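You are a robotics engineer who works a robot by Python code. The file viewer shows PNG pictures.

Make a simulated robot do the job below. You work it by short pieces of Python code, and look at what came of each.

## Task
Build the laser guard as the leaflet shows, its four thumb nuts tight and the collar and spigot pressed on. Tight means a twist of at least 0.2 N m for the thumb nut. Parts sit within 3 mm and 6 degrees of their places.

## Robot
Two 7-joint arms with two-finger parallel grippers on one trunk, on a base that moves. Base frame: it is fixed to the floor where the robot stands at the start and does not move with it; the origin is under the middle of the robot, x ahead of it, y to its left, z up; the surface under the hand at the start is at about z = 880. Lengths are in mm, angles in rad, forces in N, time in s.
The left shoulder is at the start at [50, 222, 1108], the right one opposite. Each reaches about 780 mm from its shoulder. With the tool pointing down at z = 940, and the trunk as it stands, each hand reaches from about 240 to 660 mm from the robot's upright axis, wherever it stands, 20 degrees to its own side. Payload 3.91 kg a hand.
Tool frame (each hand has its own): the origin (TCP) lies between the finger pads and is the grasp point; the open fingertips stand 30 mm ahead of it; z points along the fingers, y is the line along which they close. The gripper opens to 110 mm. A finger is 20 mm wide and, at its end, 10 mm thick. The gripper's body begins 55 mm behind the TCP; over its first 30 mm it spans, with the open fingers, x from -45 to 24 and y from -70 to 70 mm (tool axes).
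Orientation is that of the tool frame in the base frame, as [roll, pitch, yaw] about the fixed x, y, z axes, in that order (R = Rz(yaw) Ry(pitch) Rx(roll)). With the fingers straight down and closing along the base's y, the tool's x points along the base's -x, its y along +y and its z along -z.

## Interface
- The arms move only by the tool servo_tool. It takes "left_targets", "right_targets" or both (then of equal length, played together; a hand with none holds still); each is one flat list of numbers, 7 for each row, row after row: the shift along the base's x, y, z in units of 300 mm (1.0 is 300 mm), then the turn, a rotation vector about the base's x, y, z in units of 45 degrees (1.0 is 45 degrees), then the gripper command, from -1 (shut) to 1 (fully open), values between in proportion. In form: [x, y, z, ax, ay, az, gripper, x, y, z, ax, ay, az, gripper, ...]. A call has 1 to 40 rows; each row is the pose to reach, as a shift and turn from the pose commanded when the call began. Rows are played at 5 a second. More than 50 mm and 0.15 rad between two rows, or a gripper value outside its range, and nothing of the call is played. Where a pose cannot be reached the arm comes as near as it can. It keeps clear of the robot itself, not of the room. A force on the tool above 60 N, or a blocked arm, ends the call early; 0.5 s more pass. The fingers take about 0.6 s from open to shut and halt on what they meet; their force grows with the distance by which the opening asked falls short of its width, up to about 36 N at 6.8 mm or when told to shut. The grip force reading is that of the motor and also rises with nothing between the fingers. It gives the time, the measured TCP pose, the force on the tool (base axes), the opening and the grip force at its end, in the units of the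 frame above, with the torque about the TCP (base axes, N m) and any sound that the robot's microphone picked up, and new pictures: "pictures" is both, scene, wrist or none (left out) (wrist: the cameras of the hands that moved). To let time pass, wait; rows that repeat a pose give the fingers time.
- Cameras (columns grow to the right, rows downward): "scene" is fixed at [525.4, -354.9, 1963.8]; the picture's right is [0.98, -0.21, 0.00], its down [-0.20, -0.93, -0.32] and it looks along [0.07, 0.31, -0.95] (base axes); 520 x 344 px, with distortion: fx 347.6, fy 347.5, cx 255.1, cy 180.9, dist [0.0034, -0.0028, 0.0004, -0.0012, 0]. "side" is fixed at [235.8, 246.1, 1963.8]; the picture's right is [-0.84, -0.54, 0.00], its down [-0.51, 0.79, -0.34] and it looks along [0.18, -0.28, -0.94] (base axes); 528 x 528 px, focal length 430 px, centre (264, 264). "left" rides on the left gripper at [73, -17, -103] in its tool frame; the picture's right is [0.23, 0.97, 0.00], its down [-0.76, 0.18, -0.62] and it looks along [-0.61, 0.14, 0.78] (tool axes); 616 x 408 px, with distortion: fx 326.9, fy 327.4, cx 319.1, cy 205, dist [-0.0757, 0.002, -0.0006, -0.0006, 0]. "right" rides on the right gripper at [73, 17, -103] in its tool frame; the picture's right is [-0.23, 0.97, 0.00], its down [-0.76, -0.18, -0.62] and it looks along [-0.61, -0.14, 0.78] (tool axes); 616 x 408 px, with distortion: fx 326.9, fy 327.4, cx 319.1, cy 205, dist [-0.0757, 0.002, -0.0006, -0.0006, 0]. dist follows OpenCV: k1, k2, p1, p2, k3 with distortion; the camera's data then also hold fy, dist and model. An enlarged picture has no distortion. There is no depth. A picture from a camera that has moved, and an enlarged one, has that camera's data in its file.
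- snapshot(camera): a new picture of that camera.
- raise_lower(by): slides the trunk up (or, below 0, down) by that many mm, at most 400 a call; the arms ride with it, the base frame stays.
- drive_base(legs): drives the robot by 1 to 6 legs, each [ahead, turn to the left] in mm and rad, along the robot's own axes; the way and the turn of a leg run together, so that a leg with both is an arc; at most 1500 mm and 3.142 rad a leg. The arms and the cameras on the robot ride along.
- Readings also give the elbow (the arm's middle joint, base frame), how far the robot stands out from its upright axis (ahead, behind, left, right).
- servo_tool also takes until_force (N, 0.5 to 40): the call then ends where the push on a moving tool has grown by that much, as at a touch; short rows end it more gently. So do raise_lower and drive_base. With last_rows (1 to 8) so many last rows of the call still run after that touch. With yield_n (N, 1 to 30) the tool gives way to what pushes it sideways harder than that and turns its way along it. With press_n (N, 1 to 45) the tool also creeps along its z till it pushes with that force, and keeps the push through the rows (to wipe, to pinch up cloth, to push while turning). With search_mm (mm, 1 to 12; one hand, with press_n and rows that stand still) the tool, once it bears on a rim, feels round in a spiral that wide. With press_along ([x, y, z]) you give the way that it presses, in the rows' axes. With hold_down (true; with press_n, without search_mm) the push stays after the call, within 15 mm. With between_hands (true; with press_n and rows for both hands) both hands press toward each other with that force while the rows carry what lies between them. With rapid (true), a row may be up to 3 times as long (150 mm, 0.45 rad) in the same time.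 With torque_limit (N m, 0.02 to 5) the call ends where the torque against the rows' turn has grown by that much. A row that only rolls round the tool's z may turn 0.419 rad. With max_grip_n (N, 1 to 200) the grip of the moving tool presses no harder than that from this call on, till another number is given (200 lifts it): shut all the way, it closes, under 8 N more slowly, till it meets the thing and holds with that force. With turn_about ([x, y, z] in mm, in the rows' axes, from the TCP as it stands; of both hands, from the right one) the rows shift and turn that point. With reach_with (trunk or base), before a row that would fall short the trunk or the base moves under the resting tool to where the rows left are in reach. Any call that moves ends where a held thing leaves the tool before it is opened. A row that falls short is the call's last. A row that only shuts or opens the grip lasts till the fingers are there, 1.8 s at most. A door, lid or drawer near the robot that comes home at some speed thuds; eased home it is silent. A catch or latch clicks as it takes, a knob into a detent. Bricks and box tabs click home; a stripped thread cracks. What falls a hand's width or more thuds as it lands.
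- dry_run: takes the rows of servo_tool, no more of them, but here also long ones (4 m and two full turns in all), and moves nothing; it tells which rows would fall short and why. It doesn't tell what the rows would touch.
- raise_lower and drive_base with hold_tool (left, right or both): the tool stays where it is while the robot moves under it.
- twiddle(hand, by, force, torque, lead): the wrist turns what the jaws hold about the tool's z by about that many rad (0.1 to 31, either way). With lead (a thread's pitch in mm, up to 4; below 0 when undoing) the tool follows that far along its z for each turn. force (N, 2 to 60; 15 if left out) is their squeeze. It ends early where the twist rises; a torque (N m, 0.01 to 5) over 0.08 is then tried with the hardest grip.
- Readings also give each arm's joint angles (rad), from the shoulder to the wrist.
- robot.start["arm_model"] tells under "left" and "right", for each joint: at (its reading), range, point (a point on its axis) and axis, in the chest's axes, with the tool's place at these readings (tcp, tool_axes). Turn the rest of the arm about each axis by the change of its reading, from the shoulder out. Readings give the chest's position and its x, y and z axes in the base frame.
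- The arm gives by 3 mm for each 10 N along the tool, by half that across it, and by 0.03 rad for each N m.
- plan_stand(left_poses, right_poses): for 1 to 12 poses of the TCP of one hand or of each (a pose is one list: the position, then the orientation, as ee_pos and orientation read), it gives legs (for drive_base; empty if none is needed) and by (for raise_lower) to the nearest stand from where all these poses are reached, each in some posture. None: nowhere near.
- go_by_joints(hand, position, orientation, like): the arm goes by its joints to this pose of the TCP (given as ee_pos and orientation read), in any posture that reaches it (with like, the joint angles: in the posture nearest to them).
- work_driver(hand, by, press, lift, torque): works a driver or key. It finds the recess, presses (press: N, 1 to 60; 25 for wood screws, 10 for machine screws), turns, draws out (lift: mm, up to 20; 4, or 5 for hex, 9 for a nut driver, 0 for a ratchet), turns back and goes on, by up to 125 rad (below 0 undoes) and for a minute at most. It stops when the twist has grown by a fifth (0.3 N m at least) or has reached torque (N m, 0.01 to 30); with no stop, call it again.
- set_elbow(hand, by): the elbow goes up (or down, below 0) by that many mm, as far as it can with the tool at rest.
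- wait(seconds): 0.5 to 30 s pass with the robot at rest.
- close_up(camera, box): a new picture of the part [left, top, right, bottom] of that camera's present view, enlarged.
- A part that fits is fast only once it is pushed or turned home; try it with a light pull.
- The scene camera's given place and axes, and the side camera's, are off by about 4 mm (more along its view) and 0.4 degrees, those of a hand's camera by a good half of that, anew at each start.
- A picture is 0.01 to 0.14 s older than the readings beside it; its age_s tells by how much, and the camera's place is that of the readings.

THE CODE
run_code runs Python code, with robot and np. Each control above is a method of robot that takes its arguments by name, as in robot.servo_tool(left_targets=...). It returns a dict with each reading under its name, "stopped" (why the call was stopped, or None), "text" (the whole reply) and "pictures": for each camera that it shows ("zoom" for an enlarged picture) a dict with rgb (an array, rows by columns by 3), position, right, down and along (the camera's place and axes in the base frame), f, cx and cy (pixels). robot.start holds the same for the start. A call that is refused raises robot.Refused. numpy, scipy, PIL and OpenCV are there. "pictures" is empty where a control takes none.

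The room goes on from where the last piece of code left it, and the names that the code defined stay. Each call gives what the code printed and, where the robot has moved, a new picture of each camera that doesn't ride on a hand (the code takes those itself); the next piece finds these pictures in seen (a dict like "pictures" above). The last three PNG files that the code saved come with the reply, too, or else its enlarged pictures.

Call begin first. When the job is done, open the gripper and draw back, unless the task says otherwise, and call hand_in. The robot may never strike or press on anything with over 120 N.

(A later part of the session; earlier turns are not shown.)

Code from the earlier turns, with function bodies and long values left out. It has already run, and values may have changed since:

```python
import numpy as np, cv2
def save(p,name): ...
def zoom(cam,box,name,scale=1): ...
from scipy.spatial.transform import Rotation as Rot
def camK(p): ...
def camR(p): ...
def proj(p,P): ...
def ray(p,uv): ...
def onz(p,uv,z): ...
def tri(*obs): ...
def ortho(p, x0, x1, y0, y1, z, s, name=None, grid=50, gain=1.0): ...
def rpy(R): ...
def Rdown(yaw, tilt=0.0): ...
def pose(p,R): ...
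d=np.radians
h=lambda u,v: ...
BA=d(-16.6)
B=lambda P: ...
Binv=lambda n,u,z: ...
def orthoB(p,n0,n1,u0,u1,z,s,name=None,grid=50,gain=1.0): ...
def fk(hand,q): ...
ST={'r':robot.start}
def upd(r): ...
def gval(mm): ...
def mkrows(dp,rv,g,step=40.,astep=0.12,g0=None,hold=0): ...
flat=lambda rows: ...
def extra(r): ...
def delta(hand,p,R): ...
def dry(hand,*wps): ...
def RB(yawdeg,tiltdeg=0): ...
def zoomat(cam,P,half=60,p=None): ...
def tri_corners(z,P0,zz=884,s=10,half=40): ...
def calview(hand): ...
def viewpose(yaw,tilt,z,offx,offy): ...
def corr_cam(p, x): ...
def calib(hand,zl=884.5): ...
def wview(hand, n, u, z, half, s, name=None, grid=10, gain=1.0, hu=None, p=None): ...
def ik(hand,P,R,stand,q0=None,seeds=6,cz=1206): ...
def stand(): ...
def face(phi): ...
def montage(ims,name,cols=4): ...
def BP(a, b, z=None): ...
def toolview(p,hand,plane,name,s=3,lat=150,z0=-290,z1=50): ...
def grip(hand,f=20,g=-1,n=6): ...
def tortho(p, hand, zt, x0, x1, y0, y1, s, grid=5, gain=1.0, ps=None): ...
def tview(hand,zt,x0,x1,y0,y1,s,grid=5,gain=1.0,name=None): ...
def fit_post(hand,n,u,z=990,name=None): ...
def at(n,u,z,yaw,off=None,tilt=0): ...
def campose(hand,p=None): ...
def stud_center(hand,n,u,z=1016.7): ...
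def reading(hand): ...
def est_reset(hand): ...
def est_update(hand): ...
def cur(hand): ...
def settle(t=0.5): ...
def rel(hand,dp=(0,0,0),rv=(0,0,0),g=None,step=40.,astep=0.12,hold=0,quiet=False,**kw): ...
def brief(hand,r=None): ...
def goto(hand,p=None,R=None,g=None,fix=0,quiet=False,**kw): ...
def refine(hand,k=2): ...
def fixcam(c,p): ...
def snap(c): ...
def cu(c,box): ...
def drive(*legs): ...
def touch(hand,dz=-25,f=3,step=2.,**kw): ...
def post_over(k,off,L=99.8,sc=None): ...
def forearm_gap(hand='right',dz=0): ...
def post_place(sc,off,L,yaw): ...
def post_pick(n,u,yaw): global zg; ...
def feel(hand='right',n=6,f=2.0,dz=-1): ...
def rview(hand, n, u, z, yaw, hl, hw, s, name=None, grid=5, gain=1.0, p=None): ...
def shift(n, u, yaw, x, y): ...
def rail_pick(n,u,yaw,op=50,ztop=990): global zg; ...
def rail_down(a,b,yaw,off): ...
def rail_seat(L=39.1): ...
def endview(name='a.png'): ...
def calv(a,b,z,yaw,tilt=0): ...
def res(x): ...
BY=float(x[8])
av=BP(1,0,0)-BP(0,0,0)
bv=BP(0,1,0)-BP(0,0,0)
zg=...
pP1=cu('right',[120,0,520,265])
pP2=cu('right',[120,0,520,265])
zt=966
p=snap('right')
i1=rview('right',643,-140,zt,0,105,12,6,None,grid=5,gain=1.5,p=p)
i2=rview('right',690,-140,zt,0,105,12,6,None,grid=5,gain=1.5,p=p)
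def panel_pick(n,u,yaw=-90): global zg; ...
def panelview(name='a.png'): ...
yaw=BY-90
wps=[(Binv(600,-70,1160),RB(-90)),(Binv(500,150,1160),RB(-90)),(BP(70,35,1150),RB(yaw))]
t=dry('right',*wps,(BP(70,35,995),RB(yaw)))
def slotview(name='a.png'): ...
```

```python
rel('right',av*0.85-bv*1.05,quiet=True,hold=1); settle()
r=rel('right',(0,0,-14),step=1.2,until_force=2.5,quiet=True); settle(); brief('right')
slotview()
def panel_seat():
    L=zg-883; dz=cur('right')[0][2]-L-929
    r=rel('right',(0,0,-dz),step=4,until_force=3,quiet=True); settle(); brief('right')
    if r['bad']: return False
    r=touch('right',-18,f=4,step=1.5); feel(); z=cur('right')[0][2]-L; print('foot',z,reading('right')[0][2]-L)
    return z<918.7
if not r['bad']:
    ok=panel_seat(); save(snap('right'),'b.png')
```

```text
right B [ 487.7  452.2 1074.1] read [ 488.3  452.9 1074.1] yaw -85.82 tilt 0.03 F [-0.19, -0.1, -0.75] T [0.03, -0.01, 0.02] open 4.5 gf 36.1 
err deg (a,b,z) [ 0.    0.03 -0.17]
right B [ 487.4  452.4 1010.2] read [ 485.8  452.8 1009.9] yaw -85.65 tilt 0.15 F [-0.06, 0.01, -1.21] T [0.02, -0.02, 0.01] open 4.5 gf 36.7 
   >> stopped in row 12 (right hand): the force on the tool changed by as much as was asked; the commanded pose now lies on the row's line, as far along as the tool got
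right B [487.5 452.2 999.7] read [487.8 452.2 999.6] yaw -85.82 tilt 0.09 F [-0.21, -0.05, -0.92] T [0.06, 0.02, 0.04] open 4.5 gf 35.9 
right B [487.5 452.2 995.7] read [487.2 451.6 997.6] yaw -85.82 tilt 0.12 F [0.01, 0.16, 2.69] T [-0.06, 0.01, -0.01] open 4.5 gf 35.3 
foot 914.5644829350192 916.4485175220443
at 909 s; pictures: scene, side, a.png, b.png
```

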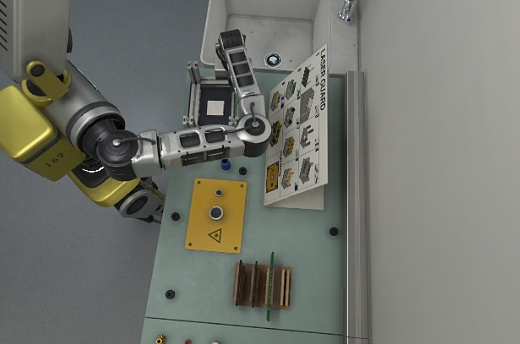

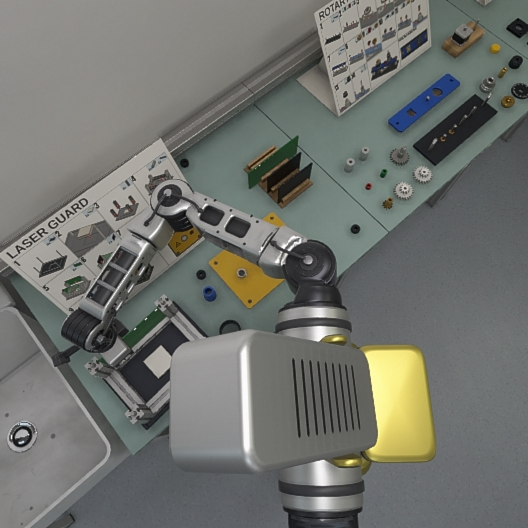

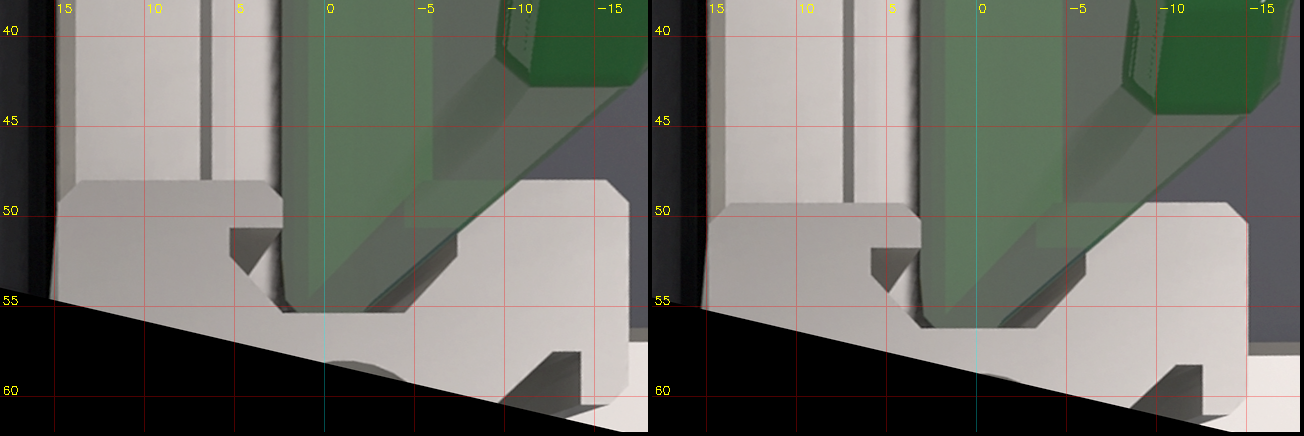

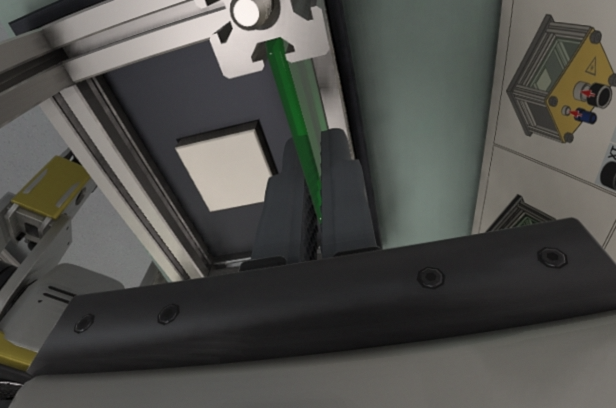

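```python
def release(op=22,up=150):
    rel('right',(0,0,1),quiet=True,hold=1)
    rel('right',g=gval(op),hold=3,quiet=True); rel('right',(0,0,40),step=10,quiet=True); rel('right',(0,0,up-40),quiet=True); settle()
release()
goto('right',Binv(500,150,1140),RB(-90),quiet=True); goto('right',Binv(600,-70,1100),RB(-90),quiet=True)
if panel_pick(647.7,-116):
    panelview('b.png')
    yaw=BY-90
    wps=[(Binv(590,-70,1160),RB(-90)),(Binv(500,150,1160),RB(-90)),(BP(0,0,1160),RB(yaw)),(BP(-69.3,34,1150),RB(yaw))]
    t=dry('right',*wps,(BP(-70,35,995),RB(yaw))); print(t)
    if t.startswith('every'):
        for w in wps: goto('right',*w,quiet=True)
        goto('right',BP(-69.3,34.5,1110),RB(yaw),step=10,fix=1,quiet=True)
        goto('right',BP(-69.3,34.5,1088),RB(yaw),step=4,fix=2,until_force=2.5)
        slotview()
```

```text
right B [ 647.6 -116.   964.1] read [ 646.8 -115.9  964.8] yaw -89.55 tilt 0.19 F [0.05, 0.14, -0.16] T [0.03, 0.0, 0.04] open 26.2 gf 0.1 
right B [ 647.6 -116.   964.1] read [ 646.8 -115.9  964.8] yaw -89.55 tilt 0.19 F [0.01, -0.25, 0.2] T [-0.03, -0.04, -0.03] open 4.6 gf 30.1 
right B [ 647.7 -116.1  970.2] read [ 647.9 -116.9  970.4] yaw -89.55 tilt 0.19 F [-0.23, 0.38, -0.99] T [0.03, -0.01, 0.03] open 4.6 gf 30.2 
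right B [ 647.4 -116.1 1104. ] read [ 647.4 -116.3 1103.4] yaw -89.60 tilt 0.25 F [0.04, -0.1, -0.89] T [0.01, -0.03, -0.02] open 4.6 gf 30.6 
every row is in reach
right B [ 347.9  442.  1088. ] read [ 348.6  442.6 1087.8] yaw -85.48 tilt 0.16 F [-0.13, 0.05, -1.23] T [0.03, 0.0, 0.01] open 4.6 gf 30.7 
err deg (a,b,z) [-0.06 -0.15  0.18]
at 951 s; pictures: scene, side, b.png, a.png
```

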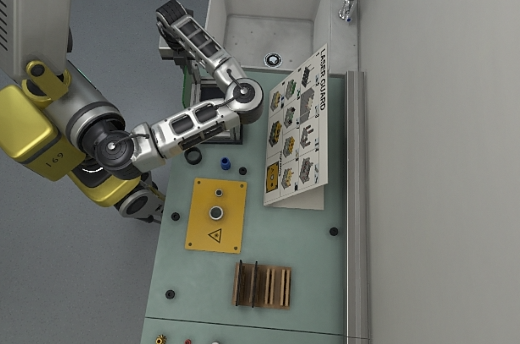

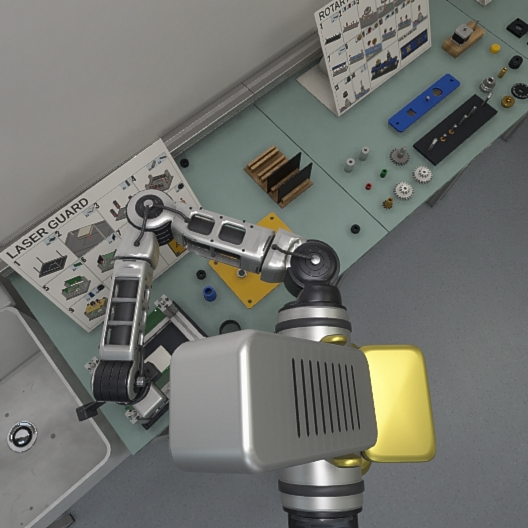

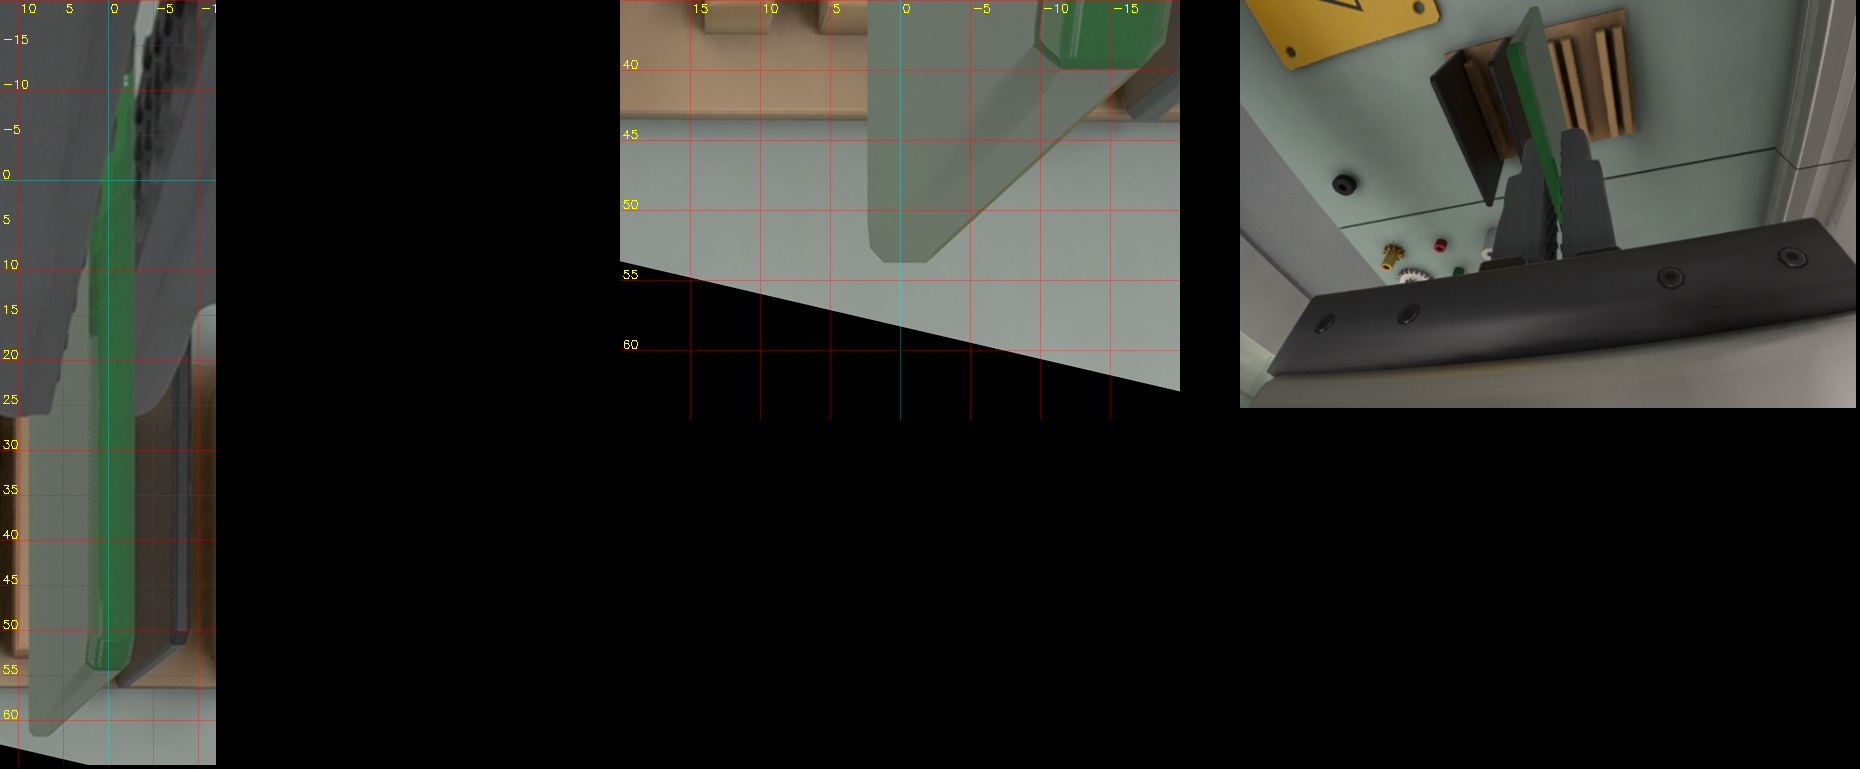

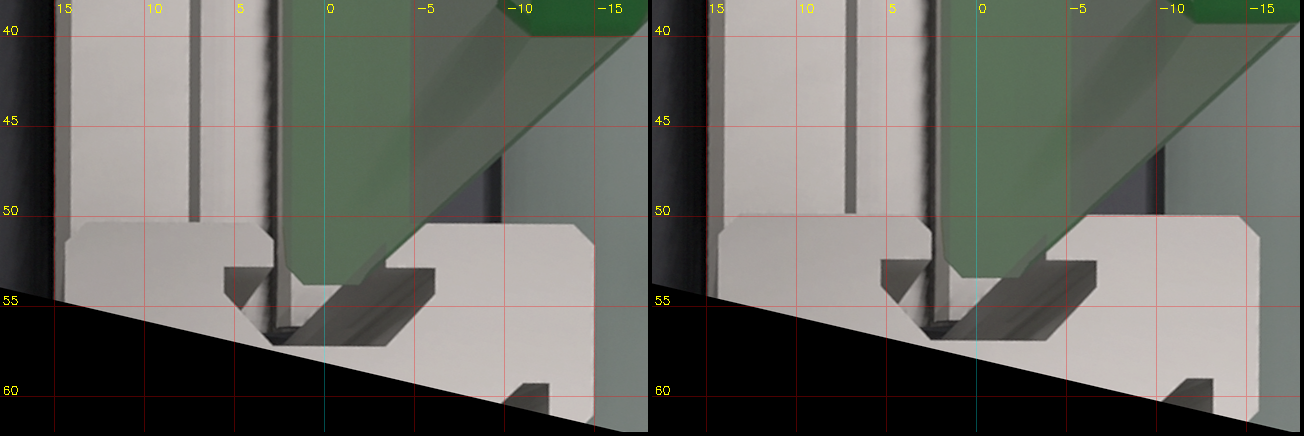

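```python
rel('right',-av*0.4+bv*2.0,quiet=True,hold=1); settle()
r=rel('right',(0,0,-14),step=1.2,until_force=2.5,quiet=True); settle(); brief('right')
slotview()
if not r['bad']:
    ok=panel_seat()
    if ok:
        release()
        print(dry('right',(Binv(470,200,1140),RB(-90)),(Binv(560,-70,1100),RB(-90)),at(604.3,-147,1020,-90),at(604.3,-147,964,-90),at(560.3,-147,964,-90)))
```

```text
right B [ 347.4  444.  1073.8] read [ 347.3  443.2 1074.4] yaw -85.65 tilt 0.15 F [-0.14, -0.02, -0.9] T [0.04, -0.02, -0.04] open 4.6 gf 30.2 
err deg (a,b,z) [ 0.   -0.15  0.  ]
right B [ 347.4  444.  1010. ] read [ 348.   444.2 1010.2] yaw -85.65 tilt 0.16 F [0.14, -0.04, -0.85] T [0.06, -0.02, 0.04] open 4.6 gf 30.3 
   >> stopped in row 12 (right hand): the force on the tool changed by as much as was asked; the commanded pose now lies on the row's line, as far along as the tool got
right B [347.6 444.4 997.2] read [347.1 444.5 997.1] yaw -85.54 tilt 0.16 F [-0.13, 0.15, -0.93] T [0.02, 0.0, 0.02] open 4.6 gf 30.5 
right B [347.6 444.4 993.2] read [347.5 445.2 995.6] yaw -85.65 tilt 0.18 F [0.04, -0.28, 2.38] T [0.11, -0.04, -0.02] open 4.6 gf 30.7 
foot 912.0880193739795 914.5187511398361
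every row is in reach
at 973 s; pictures: scene, side, a.png
```

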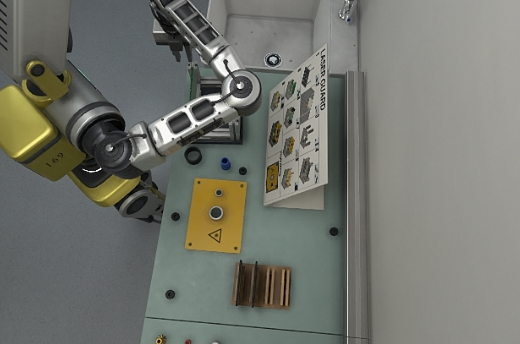

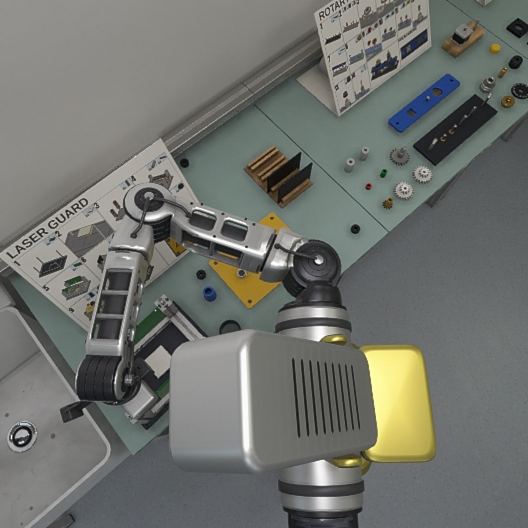

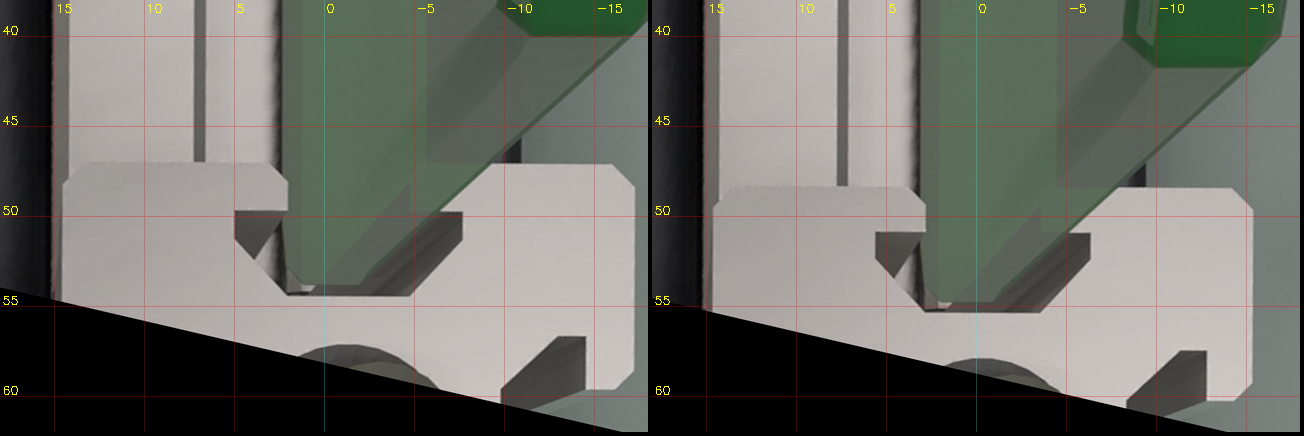

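```python
goto('right',Binv(470,200,1140),RB(-90),quiet=True); goto('right',Binv(560,-70,1100),RB(-90),quiet=True)
def black_over(b):
    global yaw
    yaw=BY
    wps=[(Binv(560,-70,1160),RB(-90)),(Binv(520,150,1160),RB(-50)),(BP(-6,b,1150),RB(yaw))]
    t=dry('right',*wps,(BP(-6,b,995),RB(yaw))); print(t)
    if t.startswith('every'):
        for w in wps: goto('right',*w,quiet=True)
        goto('right',BP(-6,b,1110),RB(yaw),step=10,fix=1,quiet=True)
        goto('right',BP(-6,b,1088),RB(yaw),step=4,fix=2,until_force=2.5)
        slotview()
if panel_pick(604.3,-146.5):
    black_over(100)
```

```text
right B [ 604.4 -146.5  964. ] read [ 605.3 -147.5  964.8] yaw -90.18 tilt 0.19 F [0.17, 0.09, 0.21] T [0.01, -0.01, 0.01] open 25.3 gf 0.0 
right B [ 604.4 -146.5  964. ] read [ 605.2 -147.6  964.8] yaw -90.18 tilt 0.23 F [-0.14, 0.34, -0.21] T [0.05, -0.01, -0.01] open 4.2 gf 36.0 
right B [ 604.4 -146.6  969.8] read [ 604.7 -147.4  968.1] yaw -90.18 tilt 0.23 F [-0.12, -0.38, -0.28] T [0.03, 0.03, 0.02] open 4.2 gf 35.6 
right B [ 604.3 -146.4 1103.4] read [ 603.9 -145.4 1102.4] yaw -90.18 tilt 0.19 F [-0.11, -0.01, -0.73] T [-0.01, 0.0, 0.02] open 4.2 gf 36.1 
every row is in reach
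right B [ 406.1  512.1 1088. ] read [ 406.2  512.5 1088.2] yaw 4.36 tilt 0.03 F [-0.22, -0.15, -0.74] T [0.01, -0.02, 0.0] open 4.2 gf 35.5 
err deg (a,b,z) [0.03 0.   0.02]
at 1008 s; pictures: scene, side, a.png
```

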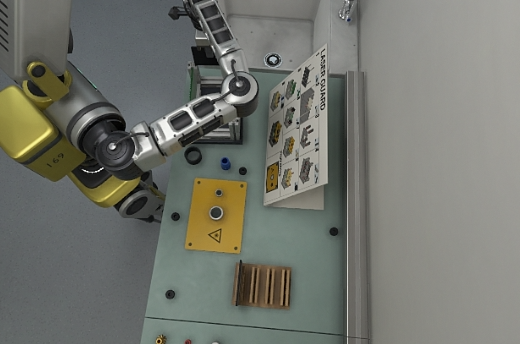

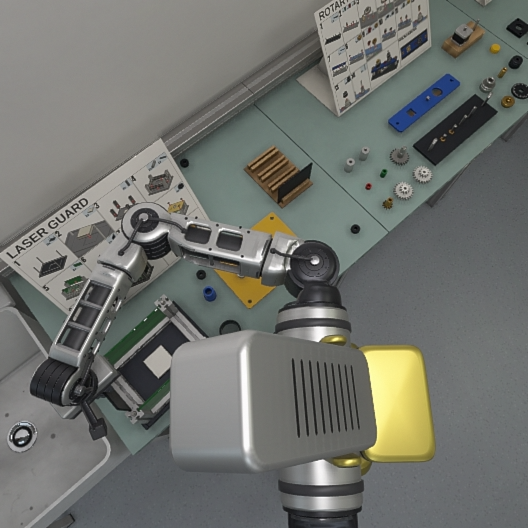

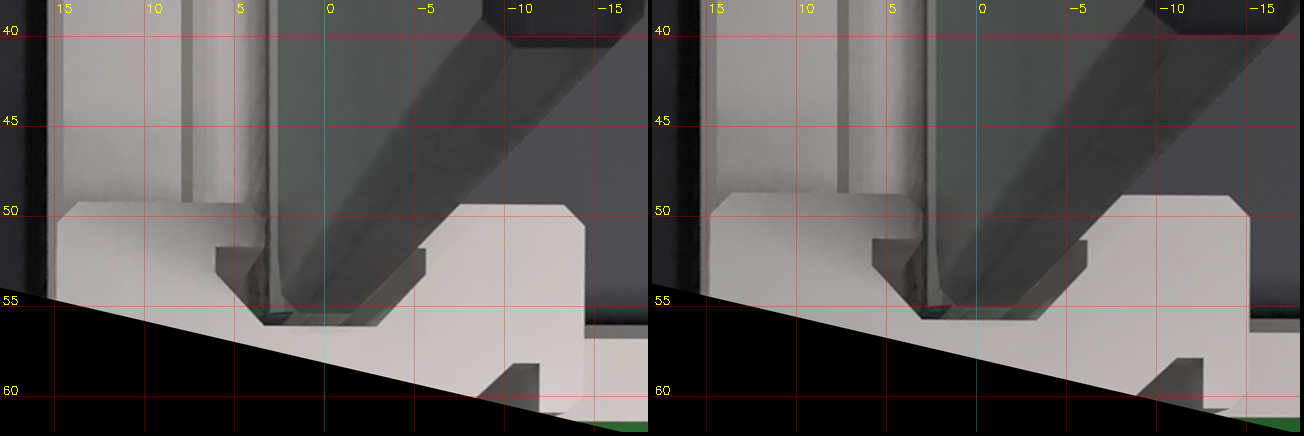

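```python
rel('right',av*0.85-bv*0.15,quiet=True,hold=1); settle()
r=rel('right',(0,0,-14),step=1.2,until_force=2.5,quiet=True); settle(); brief('right')
slotview('b.png')
if not r['bad']:
    ok=panel_seat()
    if ok:
        release()
        goto('right',Binv(490,200,1140),RB(-60),quiet=True); goto('right',Binv(560,-70,1100),RB(-90),quiet=True)
        if panel_pick(560.4,-147):
            black_over(-100)
```

```text
right B [ 407.1  512.1 1074.1] read [ 408.3  512.6 1075.4] yaw 4.36 tilt 0.03 F [-0.12, -0.34, -0.67] T [-0.01, 0.0, -0.01] open 4.2 gf 36.5 
err deg (a,b,z) [0.03 0.   0.02]
right B [ 406.9  512.1 1010.1] read [ 406.8  512.2 1010.1] yaw 4.36 tilt 0.03 F [-0.33, 0.01, -0.84] T [-0.03, 0.01, 0.01] open 4.2 gf 35.8 
   >> stopped in row 9 (right hand): the force on the tool changed by as much as was asked; the commanded pose now lies on the row's line, as far along as the tool got
right B [ 406.4  512.1 1000.3] read [ 406.7  511.8 1000.8] yaw 4.42 tilt 0.19 F [-0.04, 0.44, 1.14] T [0.01, -0.1, 0.02] open 4.2 gf 36.4 
right B [406.4 512.1 999.3] read [ 406.6  511.8 1000.7] yaw 4.42 tilt 0.25 F [-0.4, 0.22, 2.47] T [-0.03, -0.14, -0.01] open 4.2 gf 36.1 
foot 918.2579138654602 919.660349849027
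right B [ 560.2 -147.2  964. ] read [ 559.7 -148.6  964.7] yaw -90.23 tilt 0.07 F [0.06, 0.23, -0.08] T [-0.03, 0.01, 0.0] open 25.9 gf 0.0 
right B [ 560.2 -147.2  964. ] read [ 559.7 -148.7  964.7] yaw -90.23 tilt 0.07 F [-0.11, -0.21, 0.26] T [0.0, 0.01, 0.03] open 4.2 gf 35.7 
right B [ 560.2 -147.3  969.9] read [ 561.1 -148.2  969.8] yaw -90.23 tilt 0.07 F [0.0, -0.42, -0.9] T [0.0, 0.01, 0.0] open 4.2 gf 36.0 
right B [ 559.6 -147.3 1104. ] read [ 558.7 -147.4 1103.7] yaw -90.23 tilt 0.07 F [-0.19, 0.15, -0.98] T [0.01, 0.01, 0.01] open 4.2 gf 36.1 
every row is in reach
right B [ 421.2  312.7 1088. ] read [ 421.6  312.  1087.1] yaw 4.42 tilt 0.11 F [-0.06, -0.18, -0.69] T [0.02, 0.0, -0.01] open 4.2 gf 36.6 
err deg (a,b,z) [-0.09  0.06  0.07]
at 1065 s; pictures: scene, side, b.png, a.png
```

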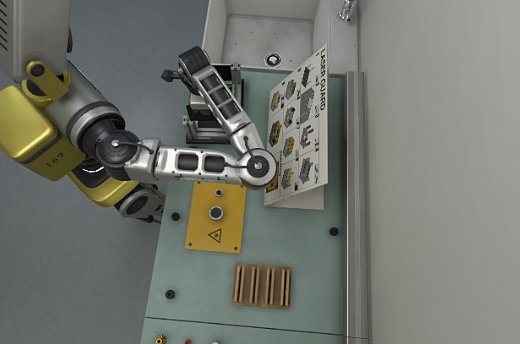

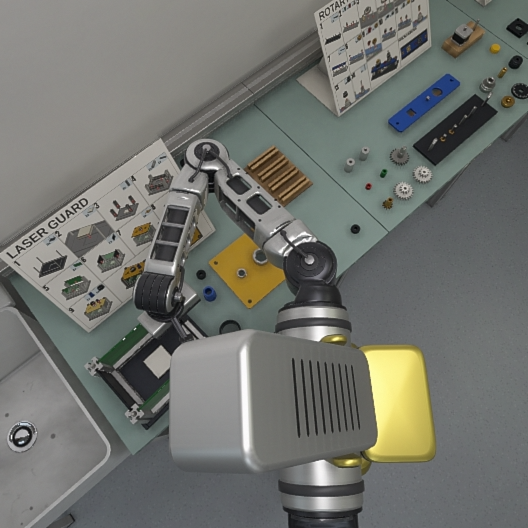

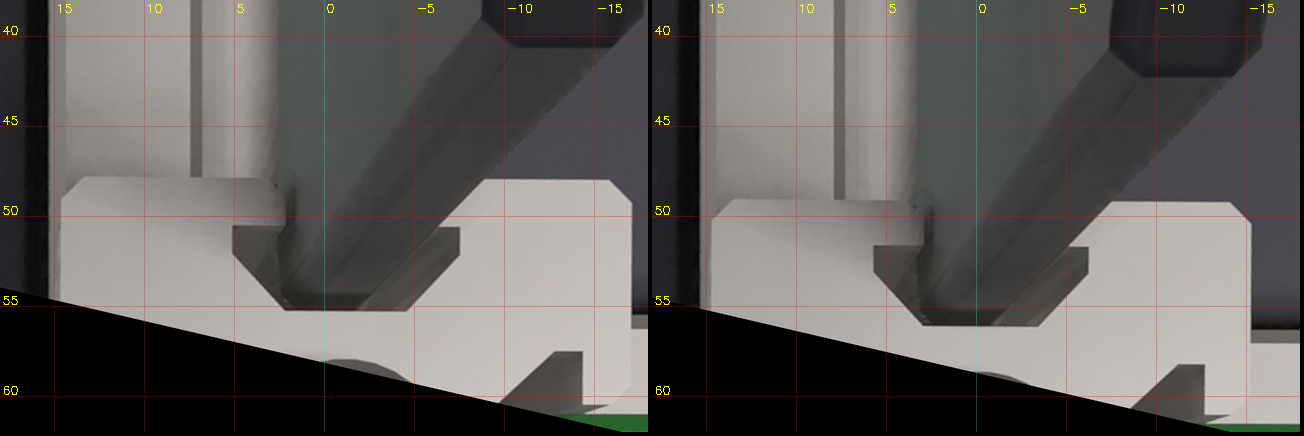

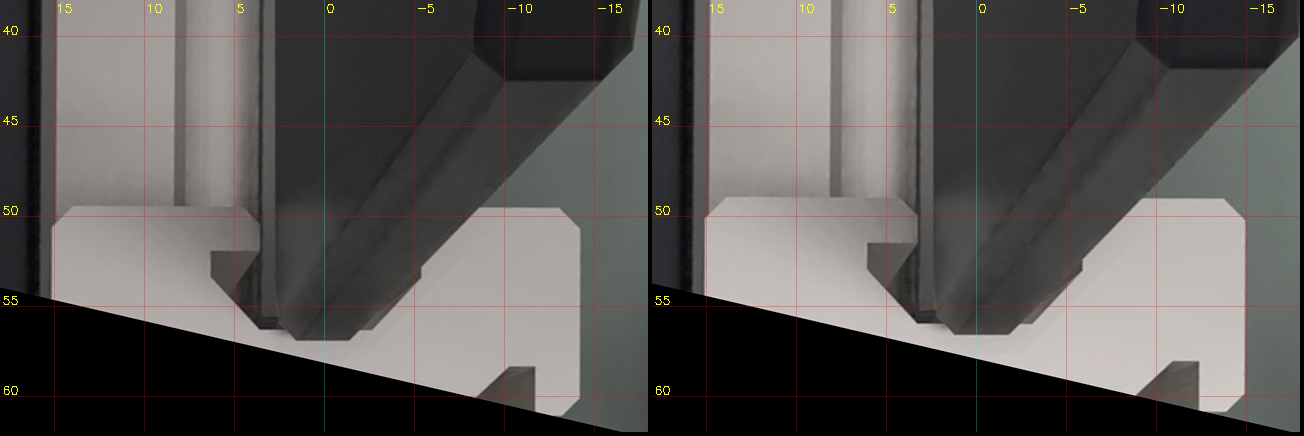

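```python
rel('right',av*2.1,quiet=True,hold=1); settle()
r=rel('right',(0,0,-14),step=1.2,until_force=2.5,quiet=True); settle(); brief('right')
if not r['bad']:
    ok=panel_seat()
    release(up=130)
    goto('right',BP(0,10,1100),RB(BY+80),g=1); refine('right',2)
    p=snap('right'); q=BP(0,100); i1=rview('right',q[0],q[1],1002.8,BY+90,90,20,7,None,grid=5,gain=1.8,p=p); print(B(p['position']))
    i3=rview('right',q[0],q[1],924,BY+90,90,20,7,None,grid=5,gain=1.8,p=p)
    goto('right',BP(0,-10,1100),RB(BY-10),quiet=True);goto('right',BP(0,-10,1100),RB(BY-90)); refine('right',2)
    p=snap('right'); q=BP(0,-100); i2=rview('right',q[0],q[1],1002.8,BY-90,90,20,7,None,grid=5,gain=1.8,p=p); print(B(p['position']))
    i4=rview('right',q[0],q[1],924,BY-90,90,20,7,None,grid=5,gain=1.8,p=p)
    montage([i1,i3,i2,i4],'a.png',1)
```

```text
right B [ 423.8  313.  1073.9] read [ 423.6  312.8 1073.9] yaw 4.42 tilt 0.11 F [-0.1, 0.44, -0.58] T [-0.01, -0.03, 0.01] open 4.2 gf 36.3 
   >> stopped in row 16 (right hand): the force on the tool changed by as much as was asked; the commanded pose now lies on the row's line, as far along as the tool got
right B [ 422.7  312.7 1015.1] read [ 423.7  312.4 1015. ] yaw 4.42 tilt 0.12 F [-1.76, 0.0, -1.03] T [0.02, 0.02, 0.03] open 4.2 gf 35.8 
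right B [ 419.6  423.3 1099.1] read [ 420.2  422.8 1098.5] yaw 84.24 tilt 0.21 F [0.19, 0.04, -0.08] T [0.01, 0.0, 0.02] open 109.9 gf 0.1 
[ 396.9  354.2 1197.3]
right B [ 420.   403.1 1100.1] read [ 419.9  403.  1099.6] yaw -85.65 tilt 0.11 F [-0.27, 0.12, 0.08] T [0.02, -0.02, 0.0] open 109.9 gf 0.1 
[ 430.8  474.9 1197.6]
at 1097 s; pictures: scene, side, a.png
```

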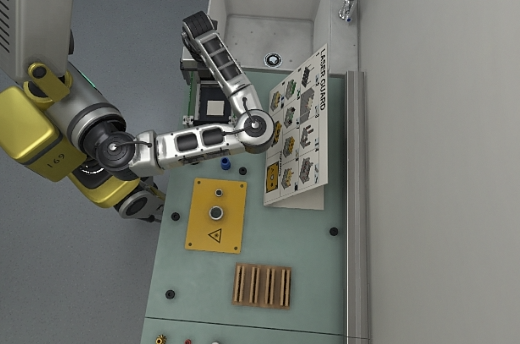

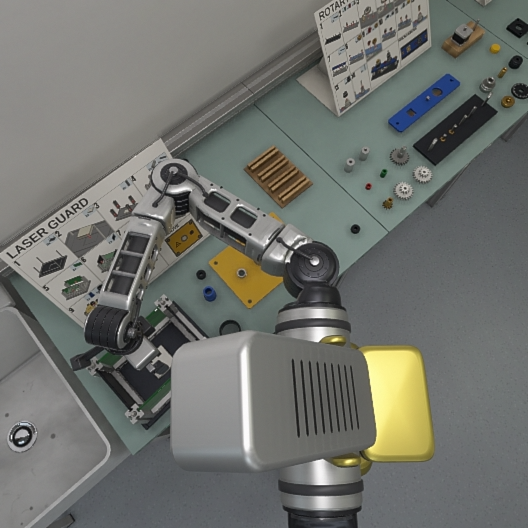

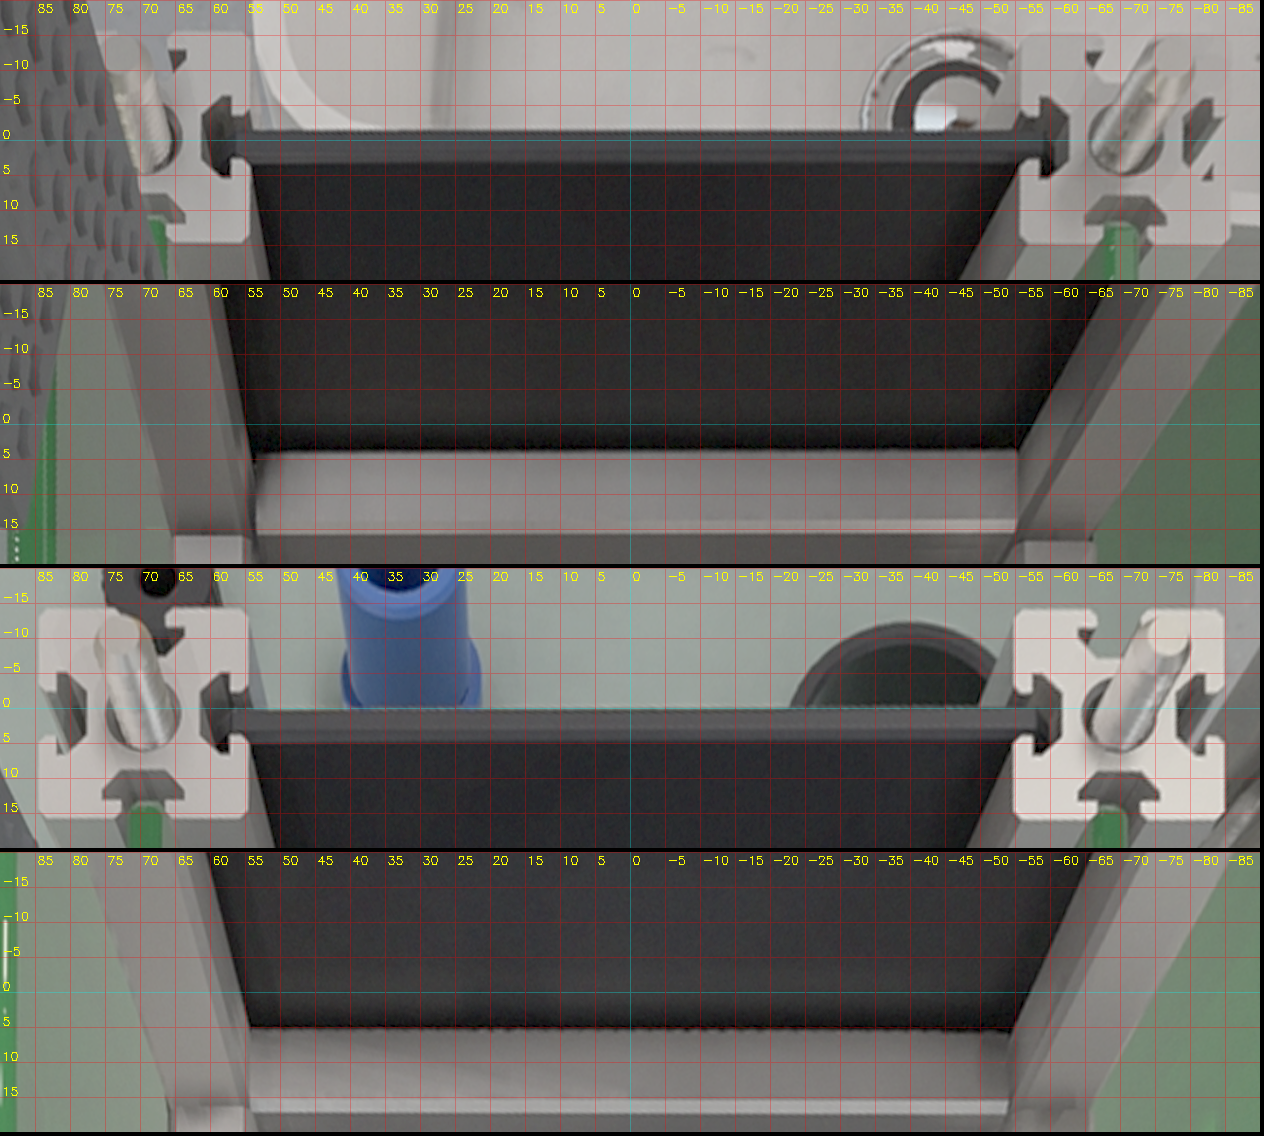

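```python
goto('right',Binv(450,330,1140),RB(-120),quiet=True)
drive((-80,0)); face(32)
t=dry('right',(Binv(480,53,1100),RB(-180)),(Binv(462,53,1000),RB(-180)),(Binv(462,53,915),RB(-180)),(Binv(462,53,1100),RB(-180)),(Binv(450,200,1100),RB(-90)),(BP(0,0,1100),RB(BY)),(BP(0,0,1030),RB(BY))); print(t)
goto('right',Binv(505,53,1120),RB(-180),fix=1); refine('right',2)
pl1=snap('right'); save(pl1,'b.png')
ims=[]
HOLE={'NL':(392,152),'FL':(532,152),'NR':(392,-48),'FR':(532,-48)}
for k,v in HOLE.items(): ims.append(wview('right',*v,884.3,14,10,None,grid=5,p=pl1)[1])
ims.append(wview('right',462,52,900,28,5,None,grid=5,p=pl1)[1]); ims.append(wview('right',462,120,895,28,5,None,grid=5,p=pl1)[1])
montage(ims,'a.png',3); print(B(pl1['position']))
```

```text
stand [ 38.2 129.5  49.9] stop: None
stand [ 35.3 129.8  32.1] stop: None
every row is in reach
right B [ 504.8   52.5 1120.6] read [ 505.5   51.7 1121.9] yaw 180.16 tilt 0.15 F [0.38, 0.26, 0.46] T [0.03, 0.01, 0.01] open 109.9 gf 0.0 
[ 576.    36.3 1218.7]
at 1111 s; pictures: scene, side, b.png, a.png
```

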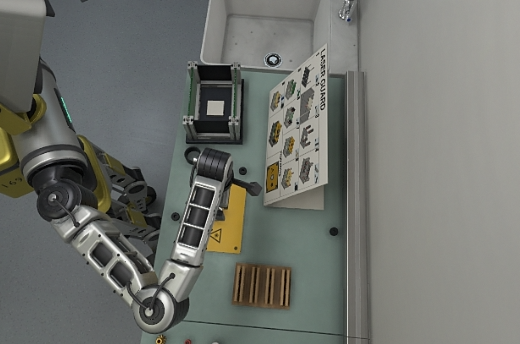

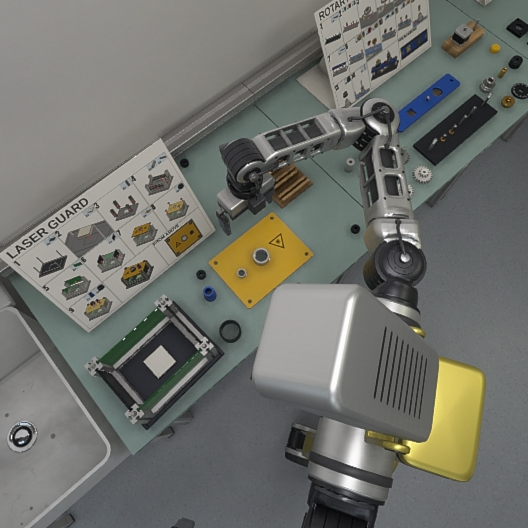

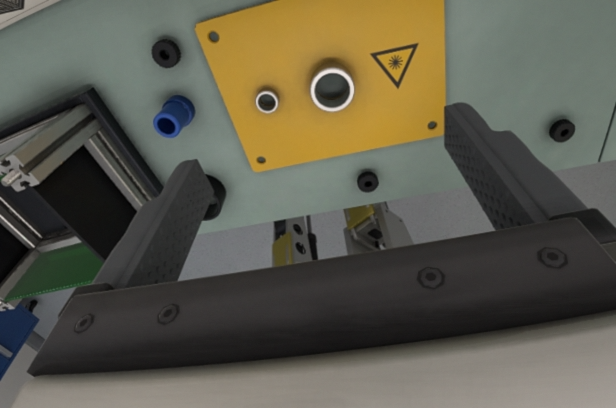

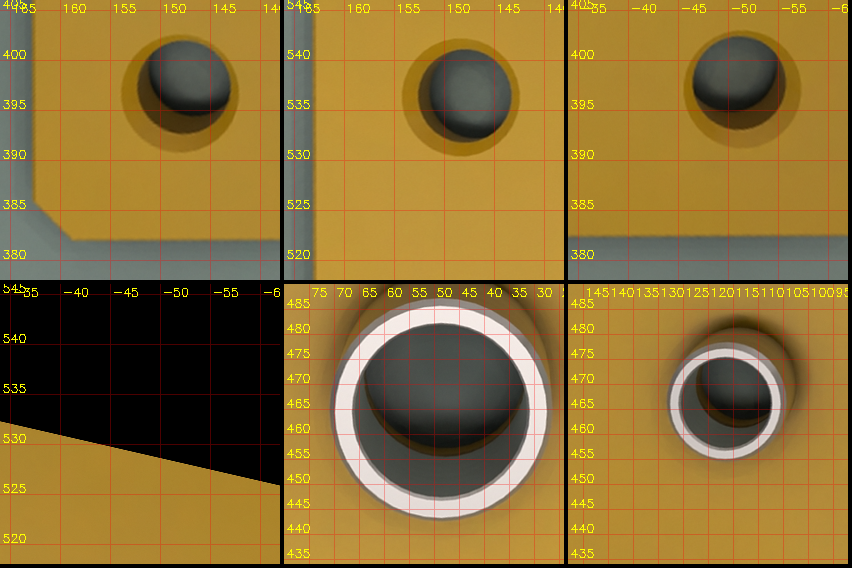

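```python
goto('right',*at(466.3,48.3,990,-180),g=gval(58),fix=1,quiet=True); goto('right',*at(466.3,48.3,945,-180),fix=1,quiet=True,step=15); refine('right',1); goto('right',*at(466.3,48.3,945,-180),fix=1)
r=goto('right',*at(466.3,48.3,917,-180),step=4,until_force=3)
if not r['bad']:
    grip('right',36); zg=cur('right')[0][2]
    rel('right',(0,0,8),step=2,quiet=True); rel('right',(0,0,30),step=6,quiet=True); settle(); brief('right')
    p=snap('right'); save(p,'b.png')
    zl=zg-884
    ims=[tview('right',zl,x-14,x+14,y-14,y+14,10,5)[1] for x,y in [(-70,100),(-70,-100),(70,-100)]]
    ims.append(tview('right',zl,-25,35,35,100,4.5,5)[1]); ims.append(tview('right',zg-896,-20,20,-88,-48,7,5)[1])
    montage(ims,'a.png',5)
```

```text
right B [466.3  48.3 945. ] read [467.5  48.9 945.6] yaw 180.10 tilt 0.39 F [-0.12, -0.19, 0.14] T [-0.02, 0.04, 0.01] open 57.6 gf 0.1 
right B [466.3  48.2 917.1] read [466.2  47.  917.8] yaw 179.70 tilt 0.19 F [-0.22, -0.07, -0.02] T [-0.01, 0.0, -0.02] open 57.6 gf 0.0 
right B [466.3  48.2 917.1] read [466.2  47.  917.8] yaw 179.70 tilt 0.19 F [0.04, -0.4, -0.07] T [0.01, 0.0, 0.0] open 43.3 gf 36.2 
right B [466.2  48.  955. ] read [465.8  47.2 954.5] yaw 179.70 tilt 0.27 F [-0.03, 0.38, -6.32] T [-0.01, 0.02, -0.01] open 43.3 gf 35.7
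at 1128 s; pictures: scene, side, b.png, a.png
```

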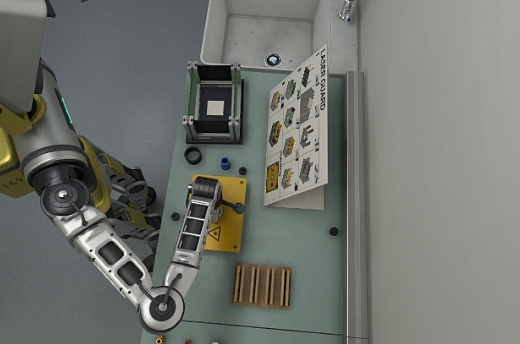

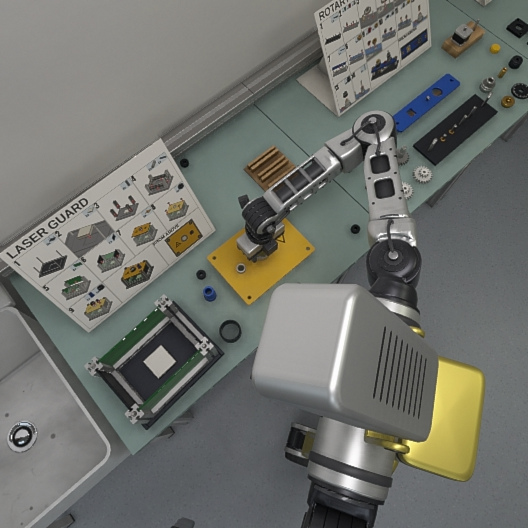

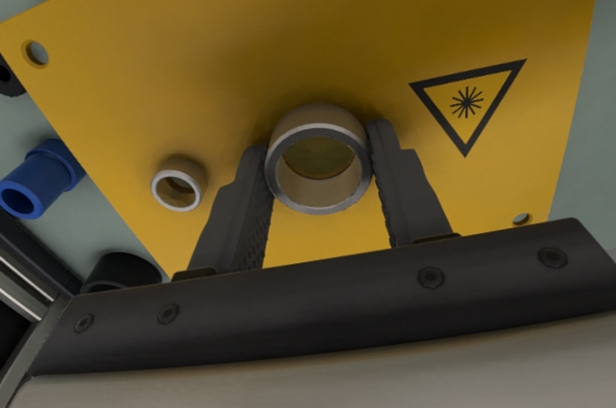

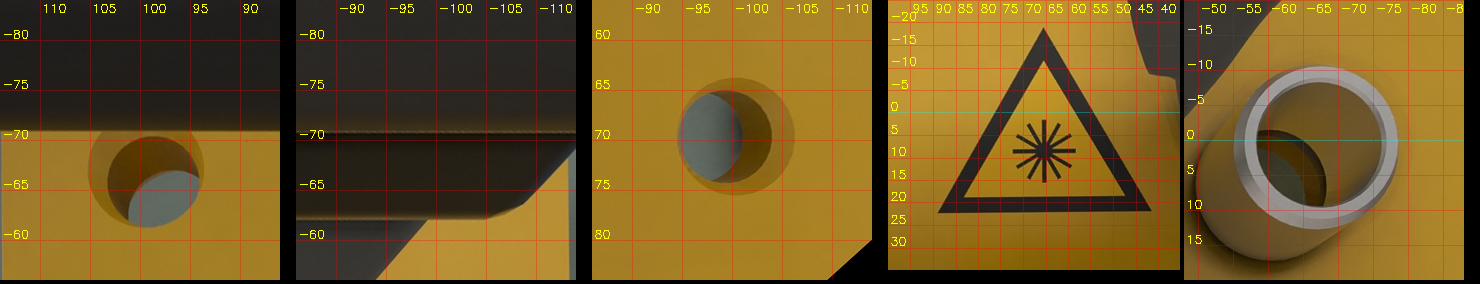

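```python
rel('right',(0,0,145),step=20,quiet=True); settle()
goto('right',Binv(450,200,1100),RB(-90),step=15,astep=0.08,quiet=True)
goto('right',BP(0,0,1100),RB(BY),step=15,astep=0.08,fix=1); refine('right',1)
goto('right',BP(0,0,1075),RB(BY),step=8,fix=1)
def lidview(name='a.png'):
    ims=[tview('right',zl,x-14,x+14,y-14,y+14,12,5)[1] for x,y in [(-68,100),(70,-100)]]
    ims.append(tview('right',zl,-25,30,35,95,9,5)[1])
    montage(ims,name,3)
lidview(); save(snap('right'),'b.png')
```

```text
right B [ 419.6  412.8 1100. ] read [ 419.8  411.8 1101.1] yaw 4.36 tilt 0.39 F [0.09, -0.06, -6.64] T [0.0, 0.02, -0.01] open 43.3 gf 36.2 
right B [ 419.6  412.8 1075. ] read [ 421.3  413.  1075.4] yaw 4.36 tilt 0.31 F [-0.09, -0.11, -6.35] T [0.0, 0.02, 0.0] open 43.3 gf 35.9
at 1147 s; pictures: scene, side, a.png, b.png
```

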